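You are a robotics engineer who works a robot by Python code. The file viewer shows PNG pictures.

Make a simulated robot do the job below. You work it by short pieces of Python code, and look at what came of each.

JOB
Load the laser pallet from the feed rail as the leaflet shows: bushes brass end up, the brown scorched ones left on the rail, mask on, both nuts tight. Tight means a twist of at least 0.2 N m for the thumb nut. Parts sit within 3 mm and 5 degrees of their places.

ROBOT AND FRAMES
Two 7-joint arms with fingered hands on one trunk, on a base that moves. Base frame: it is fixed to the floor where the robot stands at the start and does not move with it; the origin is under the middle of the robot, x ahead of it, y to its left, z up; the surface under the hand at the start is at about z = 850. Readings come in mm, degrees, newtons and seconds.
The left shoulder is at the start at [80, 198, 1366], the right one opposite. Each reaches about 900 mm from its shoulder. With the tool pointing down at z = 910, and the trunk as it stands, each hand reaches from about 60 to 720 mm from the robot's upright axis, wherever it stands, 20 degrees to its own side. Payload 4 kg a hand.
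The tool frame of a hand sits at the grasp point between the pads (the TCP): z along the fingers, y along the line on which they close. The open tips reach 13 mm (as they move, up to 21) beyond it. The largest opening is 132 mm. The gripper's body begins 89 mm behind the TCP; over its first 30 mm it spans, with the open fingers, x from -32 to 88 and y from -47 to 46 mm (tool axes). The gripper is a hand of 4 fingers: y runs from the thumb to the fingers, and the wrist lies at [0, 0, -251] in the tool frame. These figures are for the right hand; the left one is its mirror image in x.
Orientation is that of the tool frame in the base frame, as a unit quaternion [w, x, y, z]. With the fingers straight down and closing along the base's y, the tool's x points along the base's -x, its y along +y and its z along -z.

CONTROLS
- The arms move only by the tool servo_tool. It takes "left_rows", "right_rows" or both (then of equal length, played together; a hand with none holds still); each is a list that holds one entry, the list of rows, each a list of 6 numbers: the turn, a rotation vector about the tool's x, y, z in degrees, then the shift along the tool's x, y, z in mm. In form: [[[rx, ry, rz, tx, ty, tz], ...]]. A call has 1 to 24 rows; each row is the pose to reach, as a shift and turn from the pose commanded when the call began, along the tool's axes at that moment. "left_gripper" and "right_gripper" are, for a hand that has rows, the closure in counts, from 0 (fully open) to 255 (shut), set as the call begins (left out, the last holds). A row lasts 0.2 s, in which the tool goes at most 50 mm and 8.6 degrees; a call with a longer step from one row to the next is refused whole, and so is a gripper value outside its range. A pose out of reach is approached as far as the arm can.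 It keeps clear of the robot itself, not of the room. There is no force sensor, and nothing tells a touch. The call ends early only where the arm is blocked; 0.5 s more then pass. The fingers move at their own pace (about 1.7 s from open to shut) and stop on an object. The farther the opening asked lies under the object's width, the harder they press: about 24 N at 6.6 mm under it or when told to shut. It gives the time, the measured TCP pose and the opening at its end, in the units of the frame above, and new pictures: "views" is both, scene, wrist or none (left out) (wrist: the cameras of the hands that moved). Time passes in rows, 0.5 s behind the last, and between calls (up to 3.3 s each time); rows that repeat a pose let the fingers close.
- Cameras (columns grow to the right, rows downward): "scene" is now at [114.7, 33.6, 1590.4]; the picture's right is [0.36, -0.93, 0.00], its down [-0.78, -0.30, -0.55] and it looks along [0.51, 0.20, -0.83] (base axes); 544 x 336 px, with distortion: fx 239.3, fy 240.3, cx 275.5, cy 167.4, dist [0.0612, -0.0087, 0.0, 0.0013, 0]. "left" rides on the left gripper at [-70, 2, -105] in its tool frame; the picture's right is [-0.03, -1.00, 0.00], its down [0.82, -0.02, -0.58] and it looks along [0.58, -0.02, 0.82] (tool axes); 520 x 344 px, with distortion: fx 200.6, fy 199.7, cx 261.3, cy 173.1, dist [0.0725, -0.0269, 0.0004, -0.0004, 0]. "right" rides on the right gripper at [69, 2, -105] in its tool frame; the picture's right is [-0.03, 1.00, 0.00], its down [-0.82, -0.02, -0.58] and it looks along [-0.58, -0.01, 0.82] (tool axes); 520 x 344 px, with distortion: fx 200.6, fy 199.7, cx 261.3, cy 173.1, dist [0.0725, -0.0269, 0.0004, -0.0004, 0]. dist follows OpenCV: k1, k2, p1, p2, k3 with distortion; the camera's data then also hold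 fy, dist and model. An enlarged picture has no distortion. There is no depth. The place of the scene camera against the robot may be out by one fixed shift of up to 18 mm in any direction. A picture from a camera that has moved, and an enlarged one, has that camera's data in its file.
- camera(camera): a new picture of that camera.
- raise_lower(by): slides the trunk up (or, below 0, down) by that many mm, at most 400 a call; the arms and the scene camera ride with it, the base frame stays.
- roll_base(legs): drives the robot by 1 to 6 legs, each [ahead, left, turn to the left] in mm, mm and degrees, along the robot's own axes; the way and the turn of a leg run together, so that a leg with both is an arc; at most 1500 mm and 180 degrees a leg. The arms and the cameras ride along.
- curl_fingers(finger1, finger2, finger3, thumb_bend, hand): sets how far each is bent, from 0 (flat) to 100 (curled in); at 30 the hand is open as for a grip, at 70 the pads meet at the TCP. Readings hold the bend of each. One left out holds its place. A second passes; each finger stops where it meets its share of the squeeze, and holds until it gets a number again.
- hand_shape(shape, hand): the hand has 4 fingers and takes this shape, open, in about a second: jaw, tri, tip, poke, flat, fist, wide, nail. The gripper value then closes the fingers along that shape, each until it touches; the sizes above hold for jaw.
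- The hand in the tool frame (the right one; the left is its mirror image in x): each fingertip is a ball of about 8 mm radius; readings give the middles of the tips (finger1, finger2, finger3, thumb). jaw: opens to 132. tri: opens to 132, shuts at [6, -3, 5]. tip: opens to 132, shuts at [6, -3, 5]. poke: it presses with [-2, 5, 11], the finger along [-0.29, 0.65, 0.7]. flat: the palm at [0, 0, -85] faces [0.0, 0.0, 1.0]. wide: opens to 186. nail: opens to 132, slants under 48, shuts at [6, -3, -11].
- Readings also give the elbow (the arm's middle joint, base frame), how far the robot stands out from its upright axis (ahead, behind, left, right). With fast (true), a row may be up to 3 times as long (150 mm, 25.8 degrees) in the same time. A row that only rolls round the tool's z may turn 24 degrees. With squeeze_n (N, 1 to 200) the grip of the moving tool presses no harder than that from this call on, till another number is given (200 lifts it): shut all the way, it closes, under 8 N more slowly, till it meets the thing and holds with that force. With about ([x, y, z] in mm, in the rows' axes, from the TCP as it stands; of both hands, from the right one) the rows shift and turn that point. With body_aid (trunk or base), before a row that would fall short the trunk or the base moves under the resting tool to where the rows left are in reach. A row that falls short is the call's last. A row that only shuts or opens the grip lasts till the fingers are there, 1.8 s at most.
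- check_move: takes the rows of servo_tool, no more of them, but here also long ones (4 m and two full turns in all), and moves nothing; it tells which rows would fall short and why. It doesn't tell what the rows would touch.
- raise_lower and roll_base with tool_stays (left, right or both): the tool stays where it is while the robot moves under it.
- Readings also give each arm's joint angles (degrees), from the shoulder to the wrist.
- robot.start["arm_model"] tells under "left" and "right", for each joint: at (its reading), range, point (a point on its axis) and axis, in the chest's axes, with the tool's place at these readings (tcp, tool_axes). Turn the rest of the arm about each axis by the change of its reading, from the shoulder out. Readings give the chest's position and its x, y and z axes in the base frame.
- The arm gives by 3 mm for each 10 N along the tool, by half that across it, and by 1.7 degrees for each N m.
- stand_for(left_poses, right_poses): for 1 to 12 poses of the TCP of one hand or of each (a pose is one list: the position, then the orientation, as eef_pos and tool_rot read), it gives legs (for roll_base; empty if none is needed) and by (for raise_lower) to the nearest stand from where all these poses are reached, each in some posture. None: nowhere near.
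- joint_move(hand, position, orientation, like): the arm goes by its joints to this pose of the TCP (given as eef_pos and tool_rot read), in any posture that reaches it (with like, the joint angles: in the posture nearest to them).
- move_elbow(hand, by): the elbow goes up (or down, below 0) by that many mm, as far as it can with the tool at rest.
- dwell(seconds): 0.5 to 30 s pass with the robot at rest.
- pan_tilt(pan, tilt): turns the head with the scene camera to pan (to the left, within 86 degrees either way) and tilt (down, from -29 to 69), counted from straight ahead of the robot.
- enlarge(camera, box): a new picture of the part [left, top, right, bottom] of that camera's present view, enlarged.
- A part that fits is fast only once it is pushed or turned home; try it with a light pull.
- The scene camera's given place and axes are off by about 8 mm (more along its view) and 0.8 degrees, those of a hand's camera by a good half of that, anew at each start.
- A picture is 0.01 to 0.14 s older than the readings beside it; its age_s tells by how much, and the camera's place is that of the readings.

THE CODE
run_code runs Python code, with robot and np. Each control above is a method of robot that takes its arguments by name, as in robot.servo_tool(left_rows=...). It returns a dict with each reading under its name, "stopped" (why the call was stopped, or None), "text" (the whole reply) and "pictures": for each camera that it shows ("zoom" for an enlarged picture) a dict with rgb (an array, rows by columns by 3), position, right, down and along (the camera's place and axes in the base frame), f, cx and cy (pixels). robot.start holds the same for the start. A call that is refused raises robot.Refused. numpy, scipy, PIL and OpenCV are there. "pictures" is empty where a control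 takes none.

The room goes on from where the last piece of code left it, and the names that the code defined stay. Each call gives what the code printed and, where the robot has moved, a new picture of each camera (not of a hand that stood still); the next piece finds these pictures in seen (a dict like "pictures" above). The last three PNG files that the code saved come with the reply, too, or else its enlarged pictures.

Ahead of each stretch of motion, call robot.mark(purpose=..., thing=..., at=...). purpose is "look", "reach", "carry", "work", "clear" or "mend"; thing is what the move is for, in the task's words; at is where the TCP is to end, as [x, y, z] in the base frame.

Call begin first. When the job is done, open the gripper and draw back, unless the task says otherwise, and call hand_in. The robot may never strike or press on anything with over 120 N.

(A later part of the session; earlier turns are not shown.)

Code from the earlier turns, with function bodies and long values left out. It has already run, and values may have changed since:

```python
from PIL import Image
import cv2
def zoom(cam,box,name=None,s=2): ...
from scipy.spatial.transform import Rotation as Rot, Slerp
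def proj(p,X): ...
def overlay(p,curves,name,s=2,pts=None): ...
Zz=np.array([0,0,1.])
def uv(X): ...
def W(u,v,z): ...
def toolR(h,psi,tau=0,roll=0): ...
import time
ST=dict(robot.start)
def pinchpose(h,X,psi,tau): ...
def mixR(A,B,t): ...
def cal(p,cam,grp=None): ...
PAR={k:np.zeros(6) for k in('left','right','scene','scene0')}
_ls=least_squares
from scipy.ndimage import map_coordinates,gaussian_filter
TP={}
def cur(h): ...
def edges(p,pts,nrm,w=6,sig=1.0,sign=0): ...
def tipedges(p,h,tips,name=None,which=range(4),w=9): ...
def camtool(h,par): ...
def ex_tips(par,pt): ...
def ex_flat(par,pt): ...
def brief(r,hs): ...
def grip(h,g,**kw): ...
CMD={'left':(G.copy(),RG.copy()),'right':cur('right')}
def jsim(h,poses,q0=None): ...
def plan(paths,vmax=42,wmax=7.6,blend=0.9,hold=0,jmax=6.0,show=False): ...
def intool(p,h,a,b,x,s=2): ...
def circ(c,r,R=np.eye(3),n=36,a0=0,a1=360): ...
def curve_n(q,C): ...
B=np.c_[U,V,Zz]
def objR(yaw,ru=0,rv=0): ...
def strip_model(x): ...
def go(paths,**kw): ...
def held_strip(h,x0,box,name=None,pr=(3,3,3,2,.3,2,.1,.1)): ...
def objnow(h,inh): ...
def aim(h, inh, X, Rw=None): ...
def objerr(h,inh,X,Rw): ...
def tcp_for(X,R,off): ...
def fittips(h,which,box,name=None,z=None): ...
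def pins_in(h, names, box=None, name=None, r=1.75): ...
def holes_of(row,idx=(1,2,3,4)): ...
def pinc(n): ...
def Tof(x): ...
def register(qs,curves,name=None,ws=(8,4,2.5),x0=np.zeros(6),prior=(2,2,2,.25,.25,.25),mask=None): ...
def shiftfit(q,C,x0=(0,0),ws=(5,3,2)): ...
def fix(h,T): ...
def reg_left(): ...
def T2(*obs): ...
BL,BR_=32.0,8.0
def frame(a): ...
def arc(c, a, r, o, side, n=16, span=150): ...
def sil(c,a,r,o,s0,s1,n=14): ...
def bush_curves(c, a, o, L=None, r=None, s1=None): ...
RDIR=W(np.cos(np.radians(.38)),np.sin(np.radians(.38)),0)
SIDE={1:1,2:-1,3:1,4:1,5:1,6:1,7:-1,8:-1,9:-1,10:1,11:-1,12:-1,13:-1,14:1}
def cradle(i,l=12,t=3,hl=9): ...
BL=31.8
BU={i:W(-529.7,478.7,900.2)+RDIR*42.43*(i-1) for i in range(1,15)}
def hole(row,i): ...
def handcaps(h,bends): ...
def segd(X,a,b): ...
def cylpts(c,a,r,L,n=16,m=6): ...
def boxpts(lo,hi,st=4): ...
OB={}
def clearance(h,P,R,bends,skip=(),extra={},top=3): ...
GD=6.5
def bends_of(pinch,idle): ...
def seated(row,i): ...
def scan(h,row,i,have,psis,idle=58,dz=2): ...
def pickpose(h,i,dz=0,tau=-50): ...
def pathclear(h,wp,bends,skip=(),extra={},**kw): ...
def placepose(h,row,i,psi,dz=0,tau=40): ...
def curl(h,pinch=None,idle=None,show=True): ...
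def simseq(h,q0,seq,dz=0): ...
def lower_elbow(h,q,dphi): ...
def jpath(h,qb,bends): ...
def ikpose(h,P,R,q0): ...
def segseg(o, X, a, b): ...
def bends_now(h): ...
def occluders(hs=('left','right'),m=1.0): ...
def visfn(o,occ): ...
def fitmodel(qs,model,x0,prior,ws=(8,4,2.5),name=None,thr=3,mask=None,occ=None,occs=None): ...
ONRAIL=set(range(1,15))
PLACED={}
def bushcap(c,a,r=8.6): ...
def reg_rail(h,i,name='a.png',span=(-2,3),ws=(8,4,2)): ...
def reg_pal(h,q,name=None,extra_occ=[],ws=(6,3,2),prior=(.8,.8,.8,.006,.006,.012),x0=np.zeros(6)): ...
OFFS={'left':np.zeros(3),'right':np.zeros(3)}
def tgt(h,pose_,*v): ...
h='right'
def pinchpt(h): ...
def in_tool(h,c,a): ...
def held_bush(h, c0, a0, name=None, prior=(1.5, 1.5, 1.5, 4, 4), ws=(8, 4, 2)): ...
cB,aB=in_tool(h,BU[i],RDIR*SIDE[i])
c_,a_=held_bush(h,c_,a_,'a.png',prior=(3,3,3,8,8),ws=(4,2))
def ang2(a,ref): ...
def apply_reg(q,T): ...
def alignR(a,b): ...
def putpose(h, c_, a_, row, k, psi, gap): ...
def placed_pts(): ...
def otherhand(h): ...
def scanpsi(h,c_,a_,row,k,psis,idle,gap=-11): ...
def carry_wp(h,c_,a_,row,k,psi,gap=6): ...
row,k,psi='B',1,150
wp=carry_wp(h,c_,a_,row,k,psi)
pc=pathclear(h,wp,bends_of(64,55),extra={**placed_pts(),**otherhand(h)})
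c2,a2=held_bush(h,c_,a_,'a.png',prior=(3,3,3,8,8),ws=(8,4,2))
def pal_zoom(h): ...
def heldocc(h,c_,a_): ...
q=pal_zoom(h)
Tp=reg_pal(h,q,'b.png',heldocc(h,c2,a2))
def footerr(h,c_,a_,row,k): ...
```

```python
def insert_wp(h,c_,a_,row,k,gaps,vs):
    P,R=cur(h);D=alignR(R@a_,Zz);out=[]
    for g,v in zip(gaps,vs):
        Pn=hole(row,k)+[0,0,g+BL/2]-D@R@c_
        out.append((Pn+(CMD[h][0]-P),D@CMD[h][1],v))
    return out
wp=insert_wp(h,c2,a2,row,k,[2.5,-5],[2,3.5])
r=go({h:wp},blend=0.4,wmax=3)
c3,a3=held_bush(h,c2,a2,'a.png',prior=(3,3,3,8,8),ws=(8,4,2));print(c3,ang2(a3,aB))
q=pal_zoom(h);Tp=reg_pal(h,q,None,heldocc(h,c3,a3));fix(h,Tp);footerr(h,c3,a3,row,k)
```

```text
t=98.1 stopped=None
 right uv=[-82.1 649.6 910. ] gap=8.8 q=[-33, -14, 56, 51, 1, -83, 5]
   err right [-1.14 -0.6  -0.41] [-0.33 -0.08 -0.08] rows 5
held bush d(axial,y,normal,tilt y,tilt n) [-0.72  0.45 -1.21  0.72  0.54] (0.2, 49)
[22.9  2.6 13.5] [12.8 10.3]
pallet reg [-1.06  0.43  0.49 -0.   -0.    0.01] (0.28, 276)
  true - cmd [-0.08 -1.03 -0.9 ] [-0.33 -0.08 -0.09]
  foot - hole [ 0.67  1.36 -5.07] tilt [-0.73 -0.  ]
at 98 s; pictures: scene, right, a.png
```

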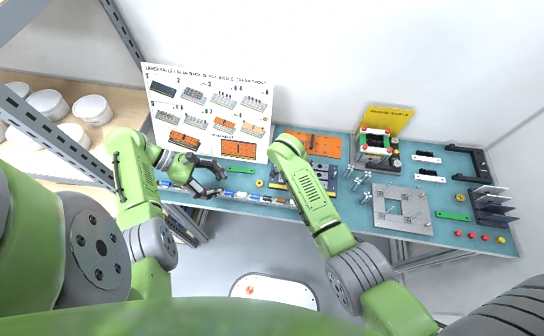

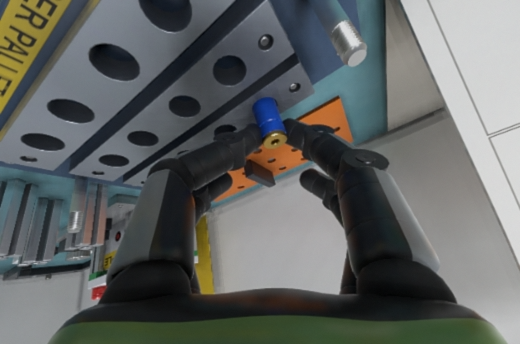

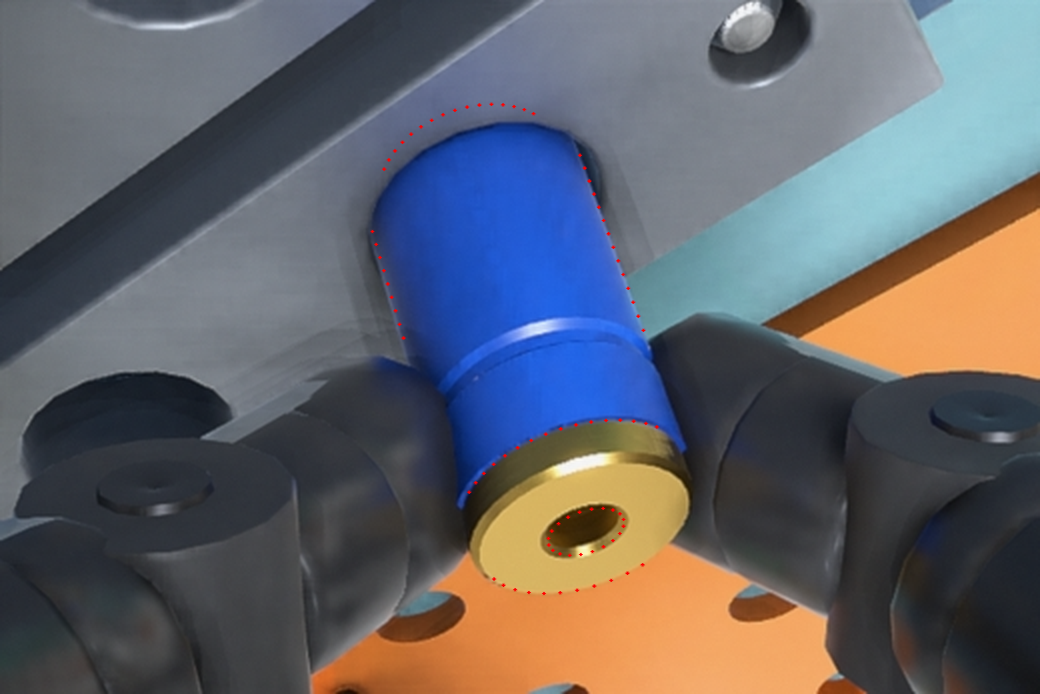

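```python
r=go({h:[(CMD[h][0]-[0,0,4.5],CMD[h][1],3)]},blend=0.3,quiet=True)
robot.mark(purpose='clear',thing='blue bush',at=(CMD[h][0]+[0,0,50]).tolist())
curl(h,62.5)
r=go({h:[(CMD[h][0]+[0,0,18],CMD[h][1],9),(CMD[h][0]+[0,0,50]-CMD[h][1][:,2]*10,CMD[h][1],22)]},blend=0.6)
PLACED[row,k]='blue'
q=pal_zoom(h);Tp=reg_pal(h,q,'a.png');fix(h,Tp)
def check_seated(q,T,keys,name=None):
    q=apply_reg(q,T);o=q['position'];allc=[]
    for key in keys:
        c0=hole(*key)+[0,0,BL-13.7]
        occ=occluders()+[(hole(*kk)+[0,0,2],hole(*kk)+[0,0,12],10) for kk in PLACED if kk!=key]
        f=lambda x:[arc(c0+B@x,Zz,7.1,o,-1),arc(c0+B@x,Zz,2.6,o,0,n=10),arc(c0+B@x-[0,0,3],Zz,7.8,o,1,span=120)]
        try:
            x=fitmodel([q],f,np.zeros(3),[.06,.06,3],ws=(8,4,2),occ=occ);allc+=f(x)
            with np.printoptions(precision=1): print('  top of',key,'off by',x,fitmodel.q)
        except Exception as e: print('  ',key,'not seen')
    if name: overlay(q,allc,name)
check_seated(q,Tp,[(row,k)],'b.png')
```

```text
curl right None [62.0, 55.0, 55.0, 62.0] [[18.7, 21.4, 5.8], [-17.5, 31.2, 4.6], [-18.4, -31.9, 5.1], [19.1, -21.2, 4.7]]
t=101.4 stopped=None
 right uv=[-82.9 645.1 964.4] gap=27.1 q=[-34, -18, 63, 55, 5, -92, 6]
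   err right [-1.02  0.15  0.1 ] [-0.15 -0.   -0.18] rows 5
pallet reg [-1.66 -0.02  0.81  0.    0.   -0.01] (0.26, 351)
  true - cmd [ 0.64  0.16 -0.71] [-0.16 -0.   -0.18]
  top of ('B', 1) off by [-0.3  0.   0.4] (0.5, 45)
at 101 s; pictures: scene, right, a.png, b.png
```

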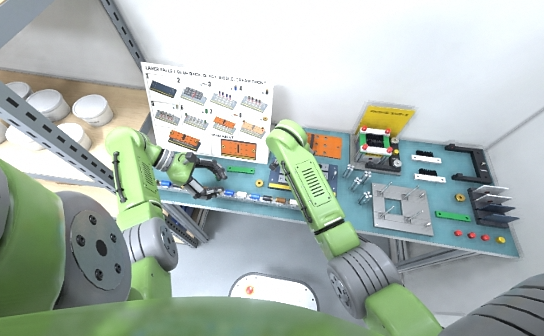

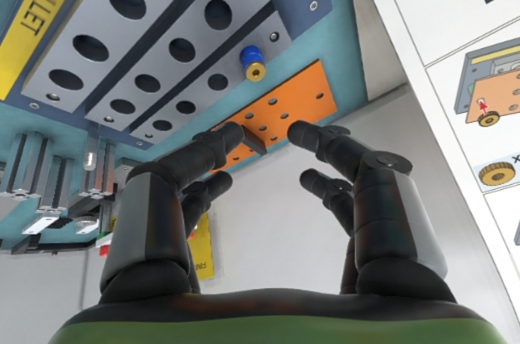

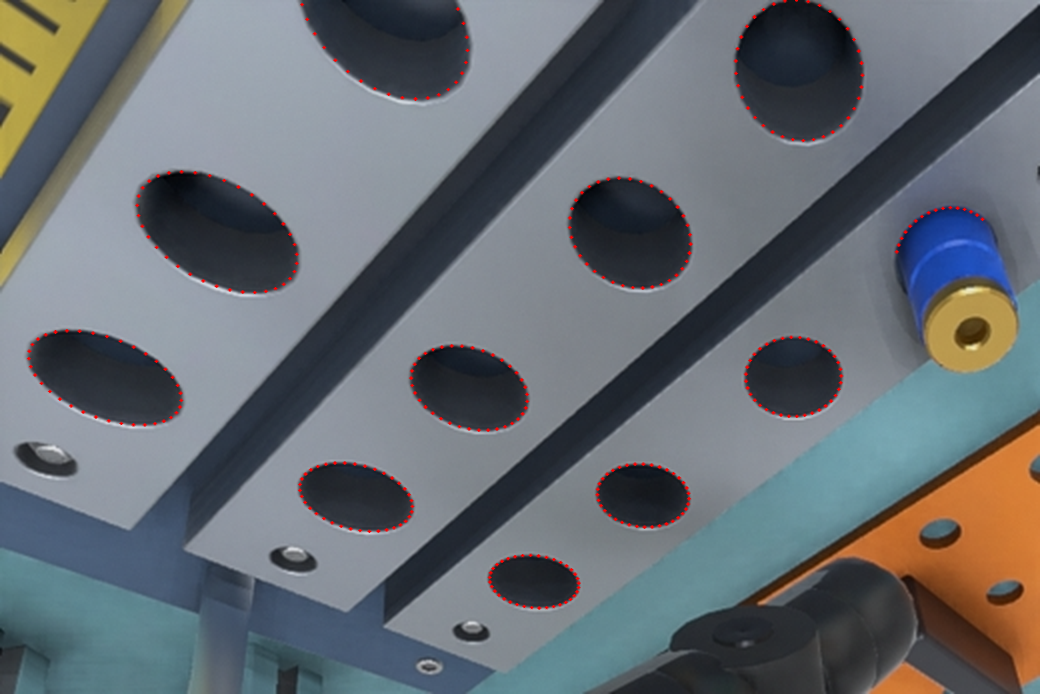

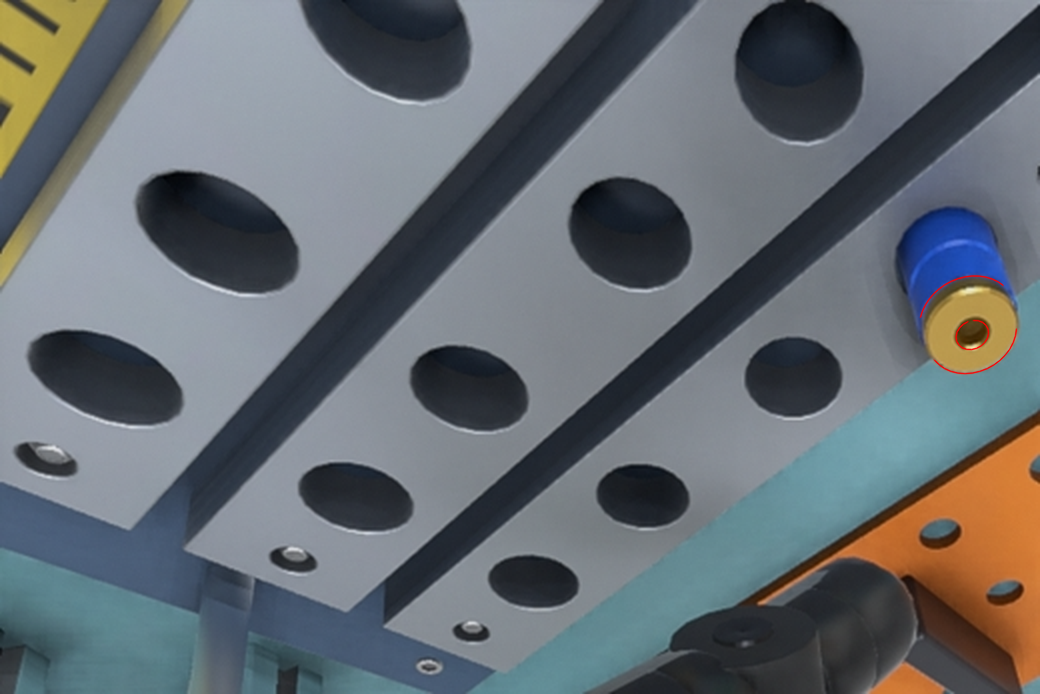

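```python
OFFS['right']=W(0,-.5,-.6)
RPARK=pinchpose('right',W(250,460,1020),90,-50)
wr=[(CMD['right'][0]+W(60,-30,35),mixR(CMD['right'][1],RPARK[1],.2)),RPARK]
h='left';i=7
def pick_wp(h,i,first=30): return [tgt(h,pickpose(h,i,first),12),tgt(h,pickpose(h,i,10),8),tgt(h,pickpose(h,i,0.3),5)]
print(pathclear('right',wr,bends_of(62,55),extra=placed_pts()))
robot.mark(purpose='reach',thing='blue bush',at=pickpose(h,i)[0].tolist())
r=go({'right':wr,'left':pick_wp(h,i)},blend=0.8)
def at_pick(h,i):
    reg_rail(h,i,span=(-1,2));e=uv(pinchpt(h)-(BU[i]+RDIR*SIDE[i]*(16-GD)));print('pinch - wanted',e);return e
e=at_pick(h,i)
```

```text
right rows 22 ik err 7.7 qend [  51  -12   92    2  109 -164   31] min [ -34  -41   63    2    5 -164    6] max [ 51 -12  95  63 109 -92  31]
((45.7, 'jig0', 'distal'), 18)
right rows 21 ik err 7.7 qend [  51  -12   92    2  109 -164   31] min [ -34  -41   63    2    5 -164    6] max [ 51 -12  95  63 109 -92  31]
Traceback (most recent call last):
  File "code90", line 9, in <module>
    r=go({'right':wr,'left':pick_wp(h,i)},blend=0.8)
  File "code45", line 6, in go
    kw.setdefault('contact',True);return _go(paths,**kw)
                                         ~~~^^^^^^^^^^^^
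  File "code41", line 33, in go
    assert not plan.bad,'model says out of reach'
           ^^^^^^^^^^^^
AssertionError: model says out of reach
at 101 s; pictures: none, as the robot has not moved
```

```python
for X_,psi_,tau_ in [(W(260,450,1000),120,0),(W(270,440,1000),110,-15),(W(300,470,1000),140,25)]:
    RPARK=pinchpose('right',X_,psi_,tau_);wr=[(CMD['right'][0]+W(70,-30,30),mixR(CMD['right'][1],RPARK[1],.2)),RPARK]
    print(pathclear('right',wr,bends_of(62,55),extra=placed_pts()))
    for key,psi in ((('B',4),-135),(('B',3),-135)):
        keep=TP['right'];TP['right']=RPARK;oh=otherhand('left');TP['right']=keep
        print('   ',key,clearance('left',*placepose('left',*key,psi,50),bends_of(63,58),skip=list(OB),extra=oh,top=2),clearance('left',*placepose('left',*key,psi,2),bends_of(63,58),top=3))
```

```text
right rows 13 ik err 0.2 qend [  30  -48   93   62   52 -137   -8] min [ -34  -51   63   55    5 -137   -8] max [ 30 -18  93  73  52 -92   6]
((45.5, 'jig0', 'distal'), 8)
    ('B', 4) [(70.8, 'otherhand', 'wrist'), (np.float64(80.9), 'table', '')] [(5.6, 'strips', 'distal'), (6.5, 'sample', 'PIP'), (15.3, 'P2', 'camera')]
    ('B', 3) [(np.float64(80.9), 'table', ''), (130.2, 'otherhand', 'wrist')] [(5.5, 'strips', 'distal'), (19.2, 'pallet', 'distal'), (24.8, 'stR', 'camera')]
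right rows 15 ik err 0.2 qend [  39  -35   95   43   73 -153    8] min [ -34  -47   63   43    5 -153    3] max [ 39 -18  95  68  73 -92   8]
((40.7, 'jig0', 'distal'), 9)
    ('B', 4) [(np.float64(80.9), 'table', ''), (127.0, 'otherhand', 'wrist')] [(5.6, 'strips', 'distal'), (6.5, 'sample', 'PIP'), (15.3, 'P2', 'camera')]
    ('B', 3) [(np.float64(80.9), 'table', '')] [(5.5, 'strips', 'distal'), (19.2, 'pallet', 'distal'), (24.8, 'stR', 'camera')]
right rows 14 ik err 0.2 qend [  30  -55   76   90   28 -104  -47] min [ -34  -56   63   55    5 -104  -47] max [ 30 -18  76  91  28 -92   6]
((42.6, 'jig0', 'distal'), 9)
    ('B', 4) [(np.float64(80.9), 'table', ''), (101.2, 'otherhand', 'wrist')] [(5.6, 'strips', 'distal'), (6.5, 'sample', 'PIP'), (15.3, 'P2', 'camera')]
    ('B', 3) [(np.float64(80.9), 'table', '')] [(5.5, 'strips', 'distal'), (19.2, 'pallet', 'distal'), (24.8, 'stR', 'camera')]
at 101 s; pictures: none, as the robot has not moved
```

```python
RPARK=pinchpose('right',W(300,545,1005),115,-10);wr=[(W(60,600,995),mixR(CMD['right'][1],RPARK[1],.45)),RPARK]
pc=pathclear('right',wr,bends_of(62,55),extra=placed_pts());print(pc)
qs_,es_=jsim('right',plan({'right':wr})['right'])
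assert pc[0][0]>15 and qs_[:,1].min()>-36
r=go({'right':wr,'left':pick_wp(h,i)},blend=0.8)
def at_pick(h,i):
    reg_rail(h,i,span=(-1,2));e=uv(pinchpt(h)-(BU[i]+RDIR*SIDE[i]*(16-GD)));print('pinch - wanted',e);return e
e=at_pick(h,i)
```

```text
right rows 14 ik err 0.2 qend [  31   -6   81   27   61 -142    0] min [ -34  -32   63   27    5 -142    0] max [ 31  -6  85  60  61 -92   6]
((27.7, 'sample', 'distal'), 6)
t=105.2 stopped=None
 right uv=[ 315.4  552.4 1005.1] gap=27.1 q=[32, -7, 81, 27, 60, -141, -1]
 left uv=[-297.9  480.1  889.8] gap=24.3 q=[35, -22, 66, 33, 92, -136, 17]
   err right [-1.49 -0.51 -1.65] [ 0.12 -0.04  0.25] rows 14
   err left [ 2.37  0.11 -0.42] [-0.2  -0.17  0.21] rows 14
rail reg [ 1.27 -0.95 -0.84] (0.33, 208)
  true - cmd [1.1  1.06 0.42] [-0.2  -0.17  0.21]
pinch - wanted [0.9 1.  1.1]
at 105 s; pictures: scene, right, left, a.png
```

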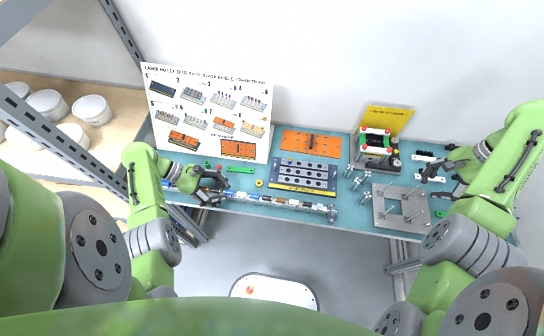

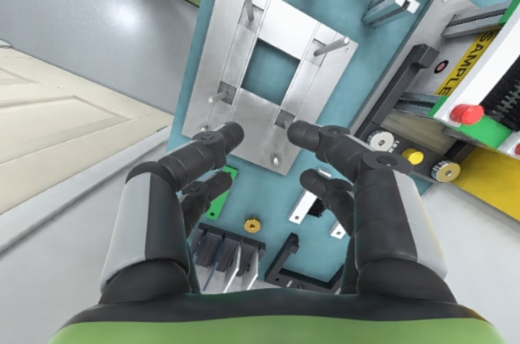

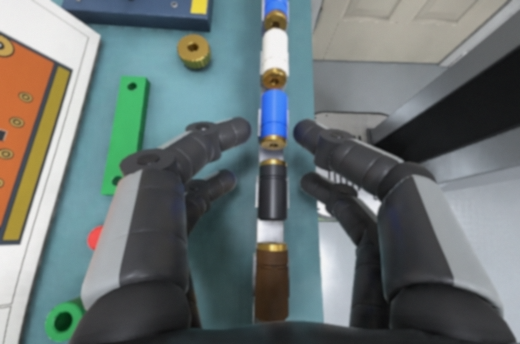

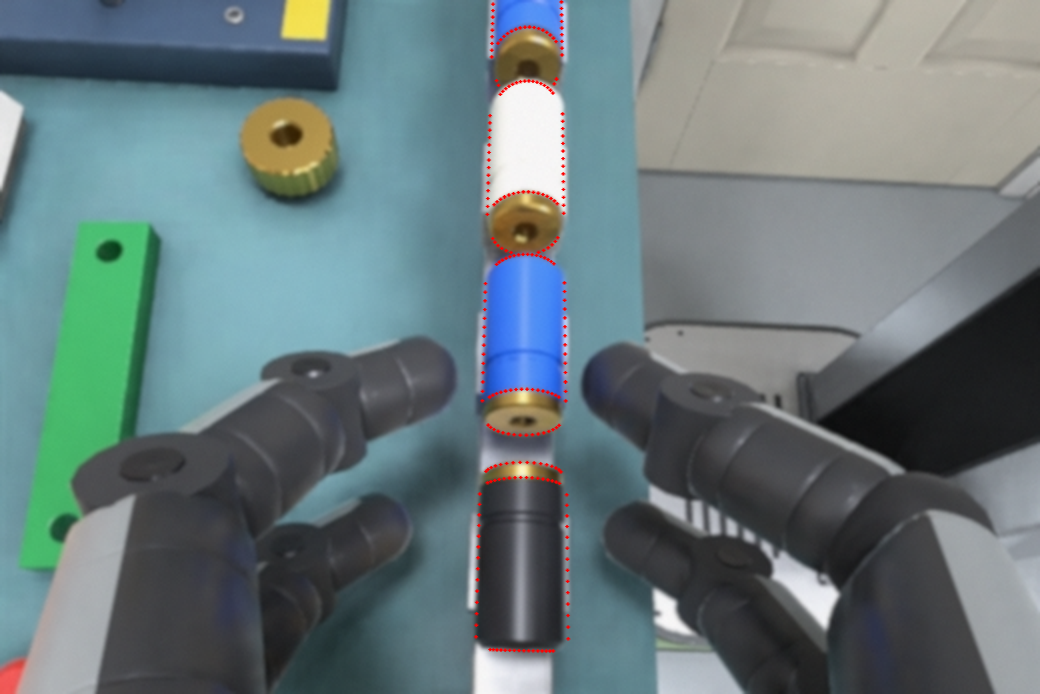

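```python
r=go({h:[(CMD[h][0]-W(0.4,e[1]*.8,e[2]*.8),CMD[h][1],3)]},blend=0,quiet=True)
e=at_pick(h,i)
cB,aB=in_tool(h,BU[i],RDIR*SIDE[i])
curl(h,66.5)
c_,a_=held_bush(h,cB,aB,'a.png',prior=(3,3,3,8,8));print(c_-cB,ang2(a_,aB))
```

```text
rail reg [-0.43 -0.49 -0.35] (0.32, 214)
  true - cmd [0.72 0.55 1.02] [-0.24 -0.07  0.28]
pinch - wanted [ 0.1 -0.3  0.8]
curl left None [66.0, 57.0, 57.0, 66.0] [[-17.4, 15.0, 4.9], [18.0, 31.1, 5.1], [17.7, -30.2, 5.3], [-19.0, -14.4, 4.6]]
held bush d(axial,y,normal,tilt y,tilt n) [ 0.5   0.01 -0.01  0.56 -0.89] (0.35, 89)
[ 0.3  0.  -0.4] [ 0.8 -0.9]
at 107 s; pictures: scene, left, a.png
```

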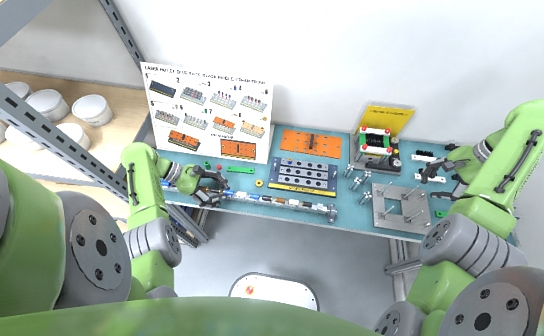

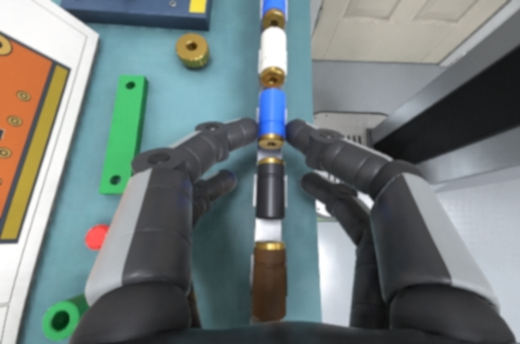

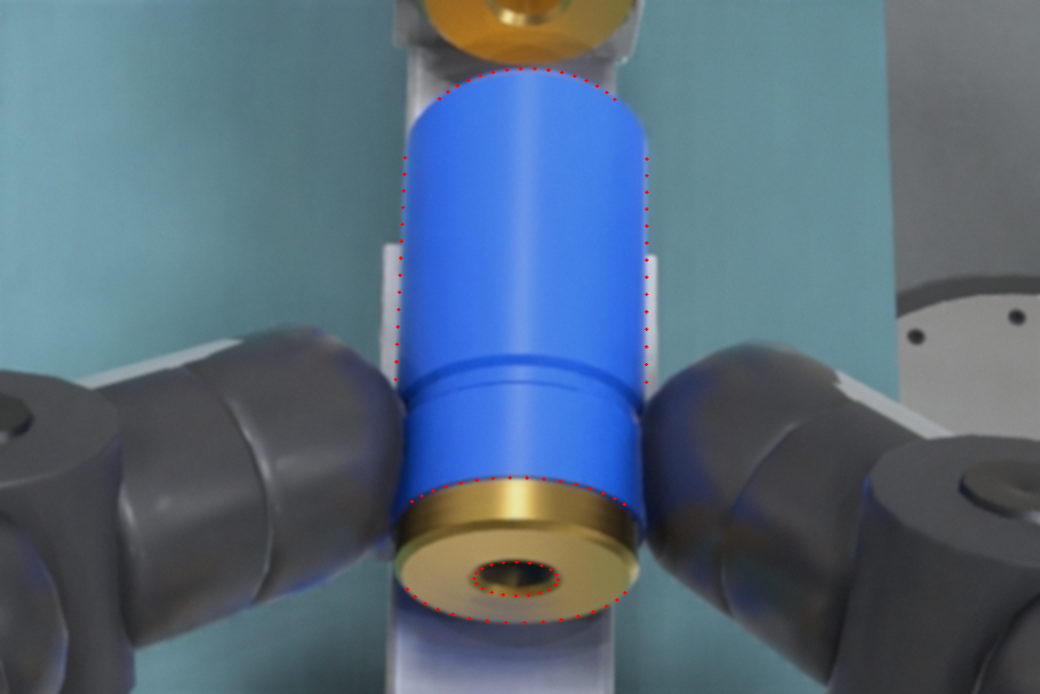

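```python
row,k,psi='B',2,-130
robot.mark(purpose='carry',thing='blue bush',at=putpose(h,c_,a_,row,k,psi,-10)[0].tolist())
def lift(h,dz=50):
    c0,R0=CMD[h];return [(c0+[0,0,10],R0,7),(c0+[0,0,dz],R0,16)]
r=go({h:lift(h)},blend=0.6);ONRAIL.discard(i);OB.pop('b%d'%i)
c_,a_=held_bush(h,c_,a_,'a.png',prior=(3,3,3,8,8));print(c_-cB,ang2(a_,aB),ST[h+'_fingertips'])
```

```text
t=108.5 stopped=None
 left uv=[-298.7  479.4  938.3] gap=12.5 q=[36, -29, 79, 32, 98, -142, 26]
   err left [ 1.97  0.16 -1.04] [-0.13 -0.06  0.41] rows 6
held bush d(axial,y,normal,tilt y,tilt n) [ 1.77  0.09 -1.91 -3.   -1.67] (0.34, 58)
[-0.1  0.1 -3. ] [-2.2 -2.6] [[-18.2, 13.0, 3.9], [18.0, 31.1, 5.1], [17.7, -30.2, 5.3], [-18.3, -14.1, 5.5]]
at 109 s; pictures: scene, left, a.png
```

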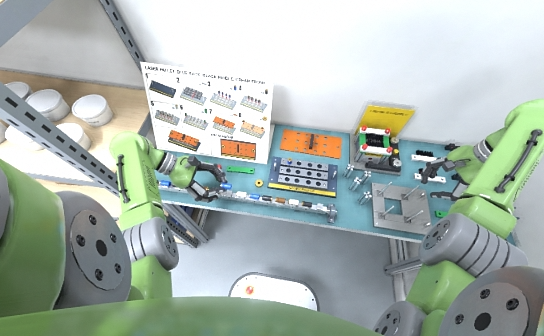

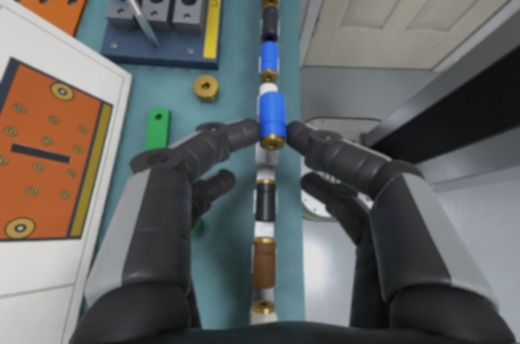

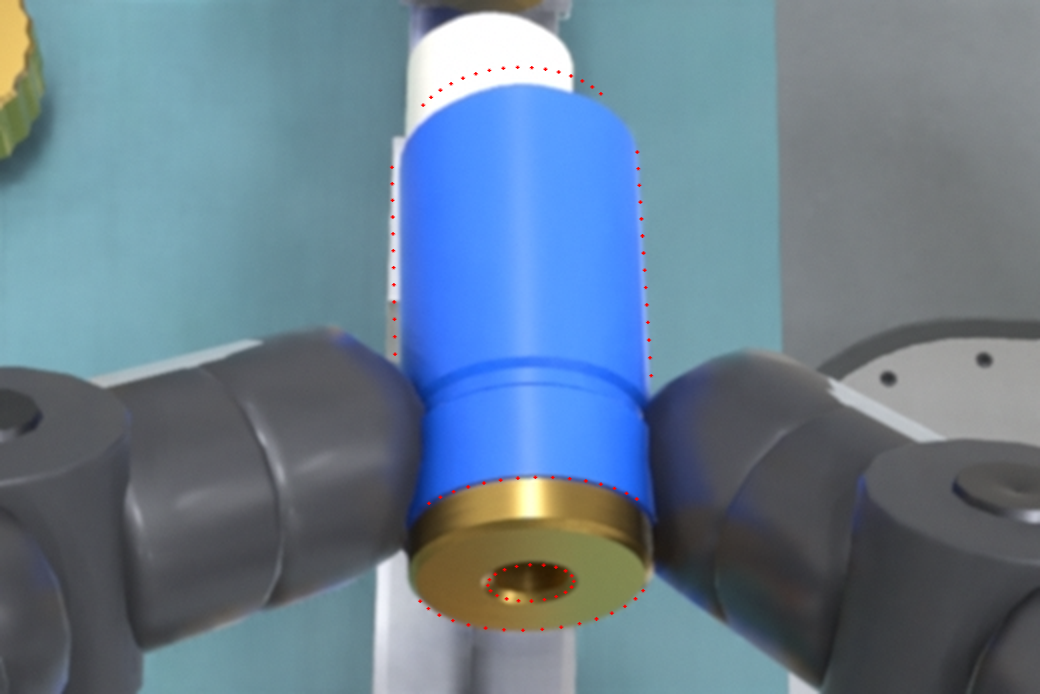

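```python
def held_bush(h,c0,a0,name=None,prior=None,ws=None,foot=True,starts=((0,0),(0,5),(0,10),(0,-4),(4,3),(-4,3))):
    o,Rc=camtool(h,PAR);q0=dict(position=o,right=Rc[:,0],down=Rc[:,1],along=Rc[:,2],f=200.6,cx=261.3,cy=173.1)
    u_,v_=proj(q0,c0)[0];z=zoom(h,[u_-45,v_-38,u_+45,v_+38]);q=dict(z);q.update(position=o,right=Rc[:,0],down=Rc[:,1],along=Rc[:,2])
    e1=np.array([0,1.,0]);e2=np.cross(a0,e1);e2/=np.linalg.norm(e2);sp=BL/2-GD;p0=c0+a0*sp
    def ca(x):
        a=a0+np.radians(x[3])*e1+np.radians(x[4])*e2;a/=np.linalg.norm(a);return p0+x[0]*a0+x[1]*e1+x[2]*e2-a*sp,a
    def model(x):
        c,a=ca(x);top=c+a*BL/2
        C=sil(c,a,BR_,o,-BL/2+2 if foot else -4,3,12)+[arc(top,a,BR_-.9,o,-1),arc(c+a*(BL/2-3),a,BR_-.1,o,1,span=120),arc(top,a,HR,o,0,n=8),arc(c+a*(BL/2-GV),a,BR_,o,1,span=120)]
        if foot: C.append(arc(c-a*BL/2,a,BR_-1.1,o,-1*-1 if (o-(c-a*BL/2))@a>0 else -1,span=110,n=24))
        return C
    occ=[(a,b,r-.3) for a,b,r,nm in handcaps(h,bends_now(h))[0]];vis=[visfn(o,occ)(C) for C in model(np.zeros(5))]
    im=gaussian_filter(q['rgb'].astype(float),(1,1,0));t=np.arange(-7,7.01,.5);pr=np.array([1.2,1.2,.35,6,8])
    def cands(x):
        out=[]
        for i,C in enumerate(model(x)):
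            px,n=curve_n(q,C);xy=px[:,None,:]+t[None,:,None]*n[:,None,:]
            g=np.linalg.norm(np.gradient(np.stack([map_coordinates(im[...,c],[xy[...,1],xy[...,0]],order=1,mode='nearest') for c in range(3)],-1),axis=1),axis=2)*2
            out.append((px,n,g))
        return out
    bestr=None
    for s in starts:
        x=np.array([0,0,0,*s],float)
        for w in (6,4,2.5,1.5):
            E=[]
            for i,(px,n,g) in enumerate(cands(x)):
                pk=np.zeros_like(g,bool);pk[:,1:-1]=(g[:,1:-1]>=g[:,:-2])&(g[:,1:-1]>g[:,2:])&(g[:,1:-1]>2.5)
                sc=np.where(pk,np.sqrt(np.minimum(g,25))*np.exp(-.5*(t/w)**2),0);kk=np.clip(sc.argmax(1),1,len(t)-2);ii=np.arange(len(px))
                a_,b_,c_=g[ii,kk-1],g[ii,kk],g[ii,kk+1];off=t[kk]+.5*np.clip(.5*(a_-c_)/np.minimum(a_-2*b_+c_,-1e-9),-1,1)
                E.append((px+off[:,None]*n,n,(sc.max(1)>.2)&vis[i]))
            f=lambda y:np.r_[np.concatenate([np.sum((proj(q,C)-e)*n,1)[k] for C,(e,n,k) in zip(model(y),E)]),3*y/pr]
            r=_ls(f,x,loss='soft_l1',f_scale=max(w/4,.5));x=r.x
        res=r.fun[:-5];score=np.exp(-.5*(res/.7)**2).sum()-0.5*np.sum((x/pr)**2)
        if bestr is None or score>bestr[0]: bestr=(score,x,len(res),[np.median(np.sum((proj(q,C)-e)*n,1)[k]).round(1) if k.any() else None for C,(e,n,k) in zip(model(x),E)])
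    score,x,nr,med=bestr;held_bush.score=score
    with np.printoptions(precision=2): print('held bush d(axial,y,normal,tilt y,tilt n)',x,'score',round(score),'of',nr,[float(m) if m is not None else m for m in med])
    if name:
        im2=np.array(Image.fromarray(q['rgb']).resize((q['rgb'].shape[1]*2,q['rgb'].shape[0]*2),Image.LANCZOS))
        for C,v in zip(model(x),vis):
            for p_ in proj(q,C)[v]*2+.5: cv2.circle(im2,tuple(np.round(p_*16).astype(int)),24,(255,0,0),-1,cv2.LINE_AA,4)
        Image.fromarray(im2).save(name)
    return ca(x)
HR=2.75;GV=10.6
t0=time.time();c_,a_=held_bush(h,cB,aB,'a.png');print(c_-cB,ang2(a_,aB),time.time()-t0)
```

```text
held bush d(axial,y,normal,tilt y,tilt n) [ 1.28 -0.45 -0.03 -1.51 -4.04] score 66 of 107 [0.0, -0.0, 0.0, -1.1, 0.3, 2.3, -0.2]
[ 1.3 -0.2 -0.6] [-1.2 -4. ] 3.2332711219787598
at 109 s; pictures: a.png
```

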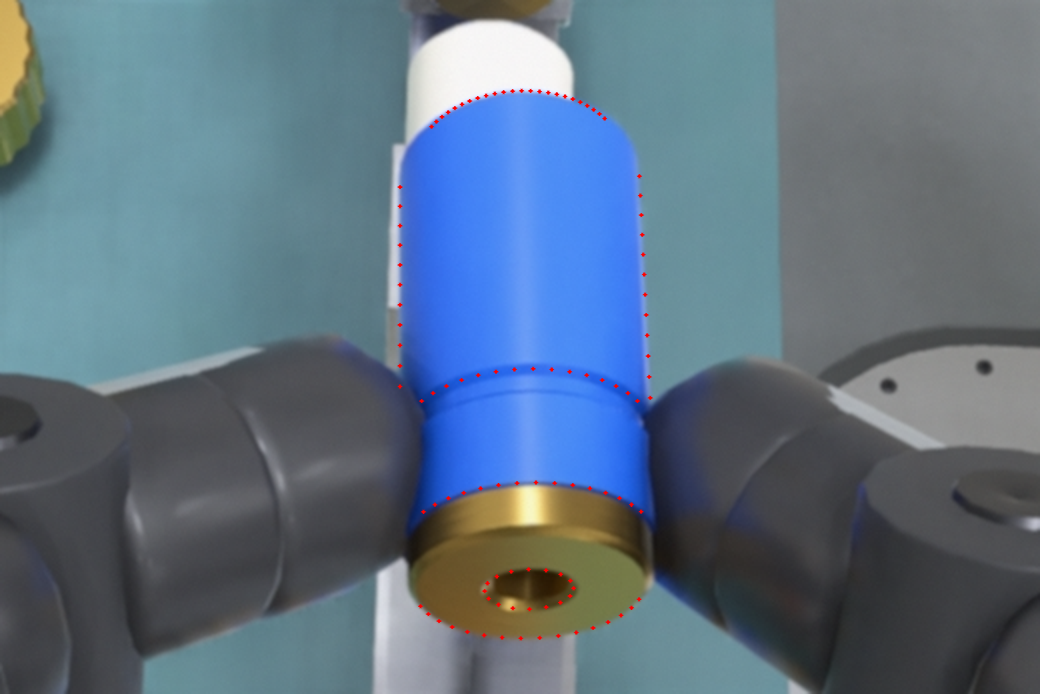

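```python
GV=10.95
def carry(h,c_,a_,row,k,psi,idle,pre=[]):
    wp=pre+carry_wp(h,c_,a_,row,k,psi)
    pc=pathclear(h,wp,bends_of(66,idle),extra={**placed_pts(),**otherhand(h)});print(pc)
    assert pc[0][0]>2
    robot.mark(purpose='carry',thing=COL[row]+' bush',at=putpose(h,c_,a_,row,k,psi,-10)[0].tolist())
    go({h:wp})
    return over_hole(h,c_,a_,row,k)
def over_hole(h,c_,a_,row,k,foot=True):
    c2,a2=held_bush(h,c_,a_,'a.png',foot=foot,starts=((0,0),(0,4),(0,-4),(3,0),(-3,0)))
    q=pal_zoom(h);Tp=reg_pal(h,q,'b.png',heldocc(h,c2,a2));fix(h,Tp);footerr(h,c2,a2,row,k)
    return c2,a2
COL={'B':'blue','M':'black','F':'cream'}
scanpsi(h,c_,a_,row,k,[-120,-135,-150],58,gap=-10)
c2,a2=carry(h,c_,a_,row,k,-130,58)
```

```text
-120 [(5.5, 'strips', 'distal'), (9.7, 'B1', 'distal'), (16.8, 'stR', 'camera')]
-135 [(5.5, 'strips', 'distal'), (9.4, 'B1', 'distal'), (19.3, 'pallet', 'distal')]
-150 [(4.9, 'B1', 'distal'), (5.5, 'strips', 'distal'), (19.2, 'pallet', 'distal')]
left rows 22 ik err 0.2 qend [ -41   12   43   32   -1 -108   36] min [ -41  -35   43   31   -1 -143   24] max [  36   12   79   58   98 -108   36]
((13.8, 'b6', 'distal'), 1)
t=113.8 stopped=None
 left uv=[-67.  647.8 920.9] gap=12.4 q=[-41, 12, 45, 30, -1, -108, 36]
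   err left [ 1.81  0.11 -0.65] [-0.26 -0.28  0.13] rows 22
held bush d(axial,y,normal,tilt y,tilt n) [ 0.01 -0.17 -0.04 -0.4   1.  ] score 66 of 109 [-1.0, 1.2, 0.2, -0.5, 0.8, 0.5, 0.0]
pallet reg [ 0.49  1.18  0.44 -0.    0.   -0.  ] (0.29, 218)
  true - cmd [ 1.31 -1.08 -1.1 ] [-0.26 -0.28  0.13]
  foot - hole [ 1.69 -1.73  5.3 ] tilt [-1.31  0.59]
at 114 s; pictures: scene, left, a.png, b.png
```

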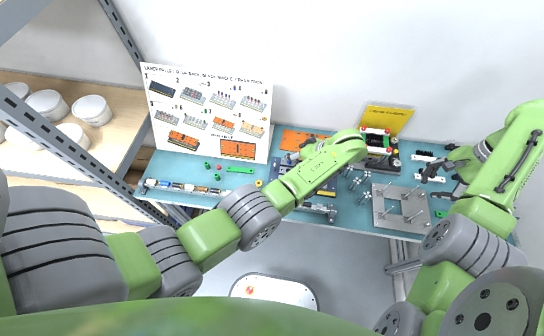

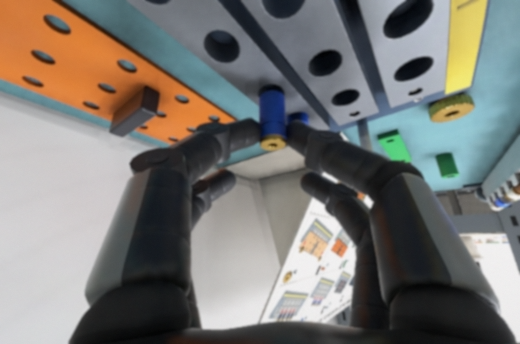

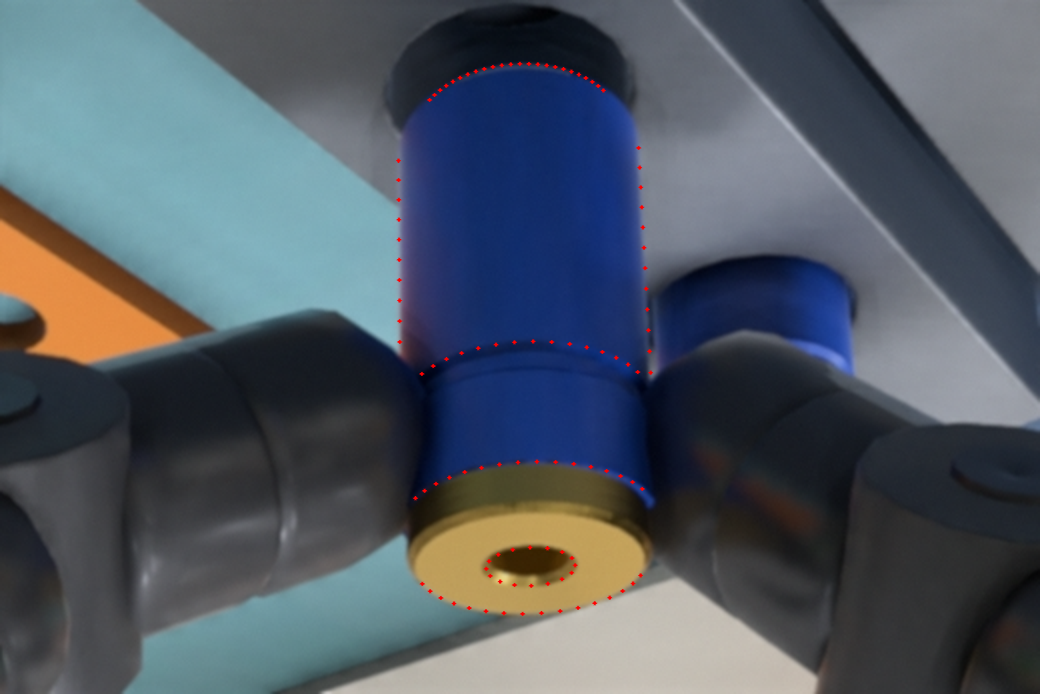

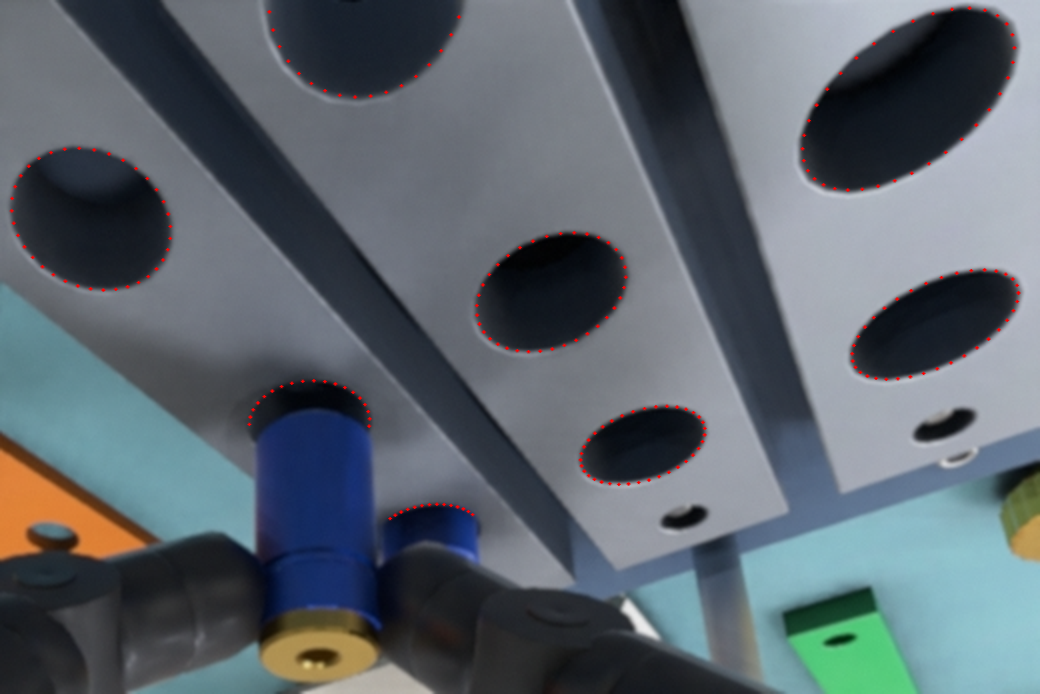

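```python
def start_in(h,c2,a2,row,k):
    go({h:insert_wp(h,c2,a2,row,k,[2.5,-5],[2,3.5])},blend=0.4,wmax=3,quiet=True)
    c3,a3=held_bush(h,c2,a2,'a.png',foot=False,starts=((0,0),(0,4),(0,-4)))
    q=pal_zoom(h);Tp=reg_pal(h,q,None,heldocc(h,c3,a3));fix(h,Tp);e,t=footerr(h,c3,a3,row,k)
    ok=e[2]<-3 and np.linalg.norm(t)<4.5 and np.linalg.norm(e[:2])<2.0;print('in the hole' if ok else 'NOT IN')
    return ok,e
def finish(h,row,k,e,depth=-10.5,openb=63):
    go({h:[(CMD[h][0]+[0,0,depth-e[2]],CMD[h][1],3)]},blend=0.3,quiet=True)
    robot.mark(purpose='clear',thing=COL[row]+' bush',at=(CMD[h][0]+[0,0,50]).tolist())
    curl(h,openb);PLACED[row,k]=COL[row]
def rise(h): return [(CMD[h][0]+[0,0,16],CMD[h][1],8),(CMD[h][0]+[0,0,52]-CMD[h][1][:,2]*8,CMD[h][1],22)]
ok,e=start_in(h,c2,a2,row,k)
```

```text
held bush d(axial,y,normal,tilt y,tilt n) [-0.01  0.02  0.05 -0.55 -0.17] score 52 of 82 [-2.0, 0.5, -0.1, -0.4, 0.6, 0.5]
pallet reg [ 0.11  1.05  0.97 -0.    0.   -0.  ] (0.37, 193)
  true - cmd [ 0.92 -0.44 -1.68] [-0.16 -0.26  0.11]
  foot - hole [-0.33  0.99 -5.6 ] tilt [-0.2  -0.63]
in the hole
at 115 s; pictures: scene, left, a.png
```

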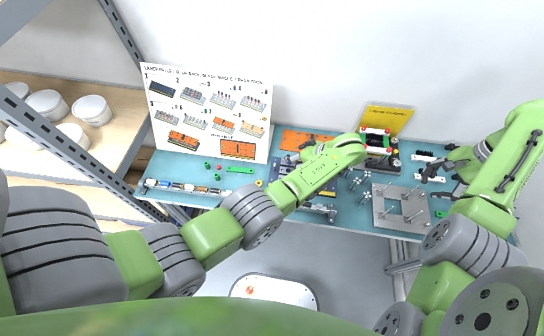

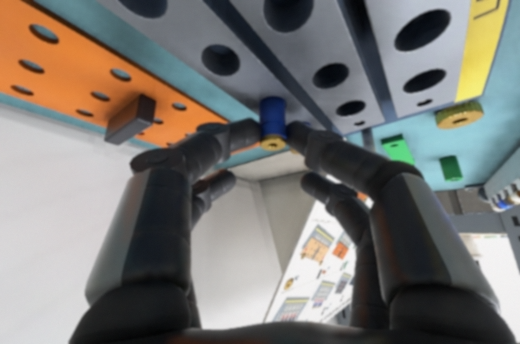

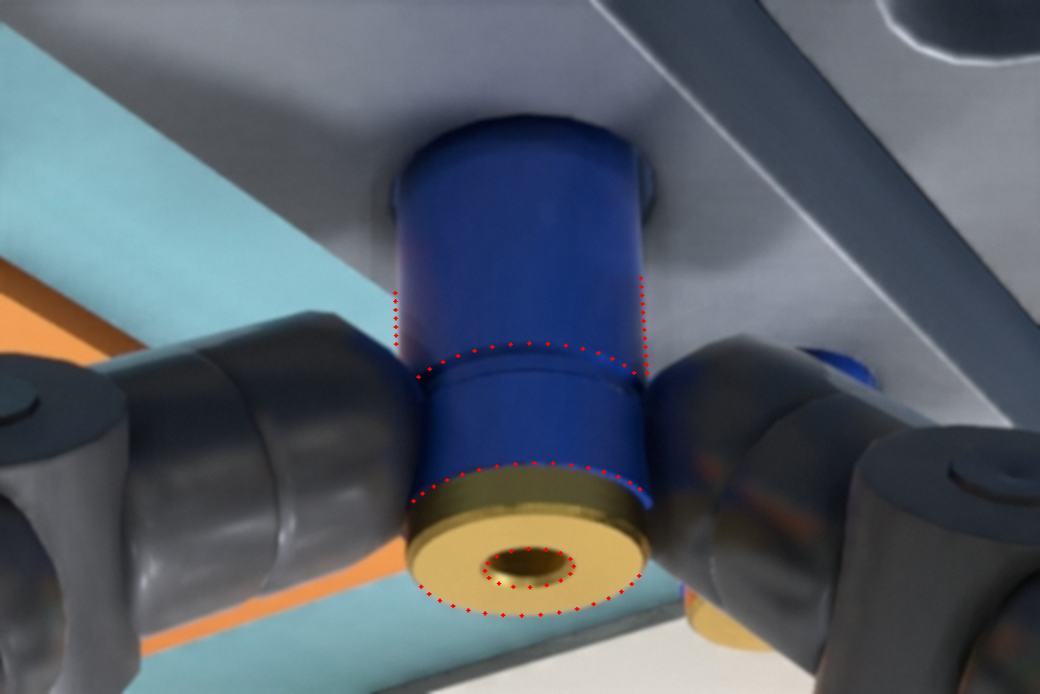

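```python
finish(h,row,k,e)
OFFS['left']=W(.9,0,-.3)
def to_pick(h,i,idle,pre,other=None):
    wp=pre+[tgt(h,pickpose(h,i,56)),tgt(h,pickpose(h,i,34),13),tgt(h,pickpose(h,i,14),8)]
    pc=pathclear(h,wp,bends_of(63,idle),extra={**placed_pts(),**({} if other else otherhand(h))});print(pc)
    assert pc[0][0]>2
    robot.mark(purpose='reach',thing=BCOL[i]+' bush',at=pickpose(h,i)[0].tolist())
    go({h:wp,**(other or {})})
    return at_pick(h,i)
BCOL={1:'cream',2:'blue',3:'black',4:'cream',6:'black',7:'blue',8:'cream',9:'blue',10:'black',12:'cream',13:'black',14:'blue'}
def look_pallet(keys,name='b.png'):
    q=cal(zoom('scene',[268,152,342,200]),'scene');T=reg_pal('scene',q);check_seated(q,T,keys,name)
i=9;e=to_pick(h,i,58,rise(h))
look_pallet(list(PLACED))
```

```text
curl left None [63.0, 57.0, 57.0, 62.0] [[-18.0, 19.9, 4.7], [18.0, 31.1, 5.1], [17.7, -30.2, 5.3], [-19.0, -20.2, 4.5]]
left rows 25 ik err 0.2 qend [  24  -35   72   42   90 -125   20] min [ -41  -41   41   29   -4 -130   20] max [  24   14   81   56   93 -105   38]
((3.4, 'B2', 'distal'), 0)
t=123.4 stopped=None
 left uv=[-216.4  480.5  904.1] gap=24.2 q=[24, -36, 73, 43, 90, -126, 21]
   err left [-0.32 -0.31  0.13] [ 0.19  0.07 -0.15] rows 25
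rail reg [ 0.28 -0.56 -0.12] (0.48, 223)
  true - cmd [-0.6   0.25  0.25] [ 0.19  0.07 -0.15]
pinch - wanted [-1.5  0.2 14.5]
pallet reg [-0.19 -0.47  0.98 -0.    0.    0.18] (0.22, 392)
  top of ('B', 1) off by [-0.4  0.   0.6] (0.36, 43)
  top of ('B', 2) off by [0.3 0.  1.2] (0.46, 46)
at 123 s; pictures: scene, left, a.png, b.png
```

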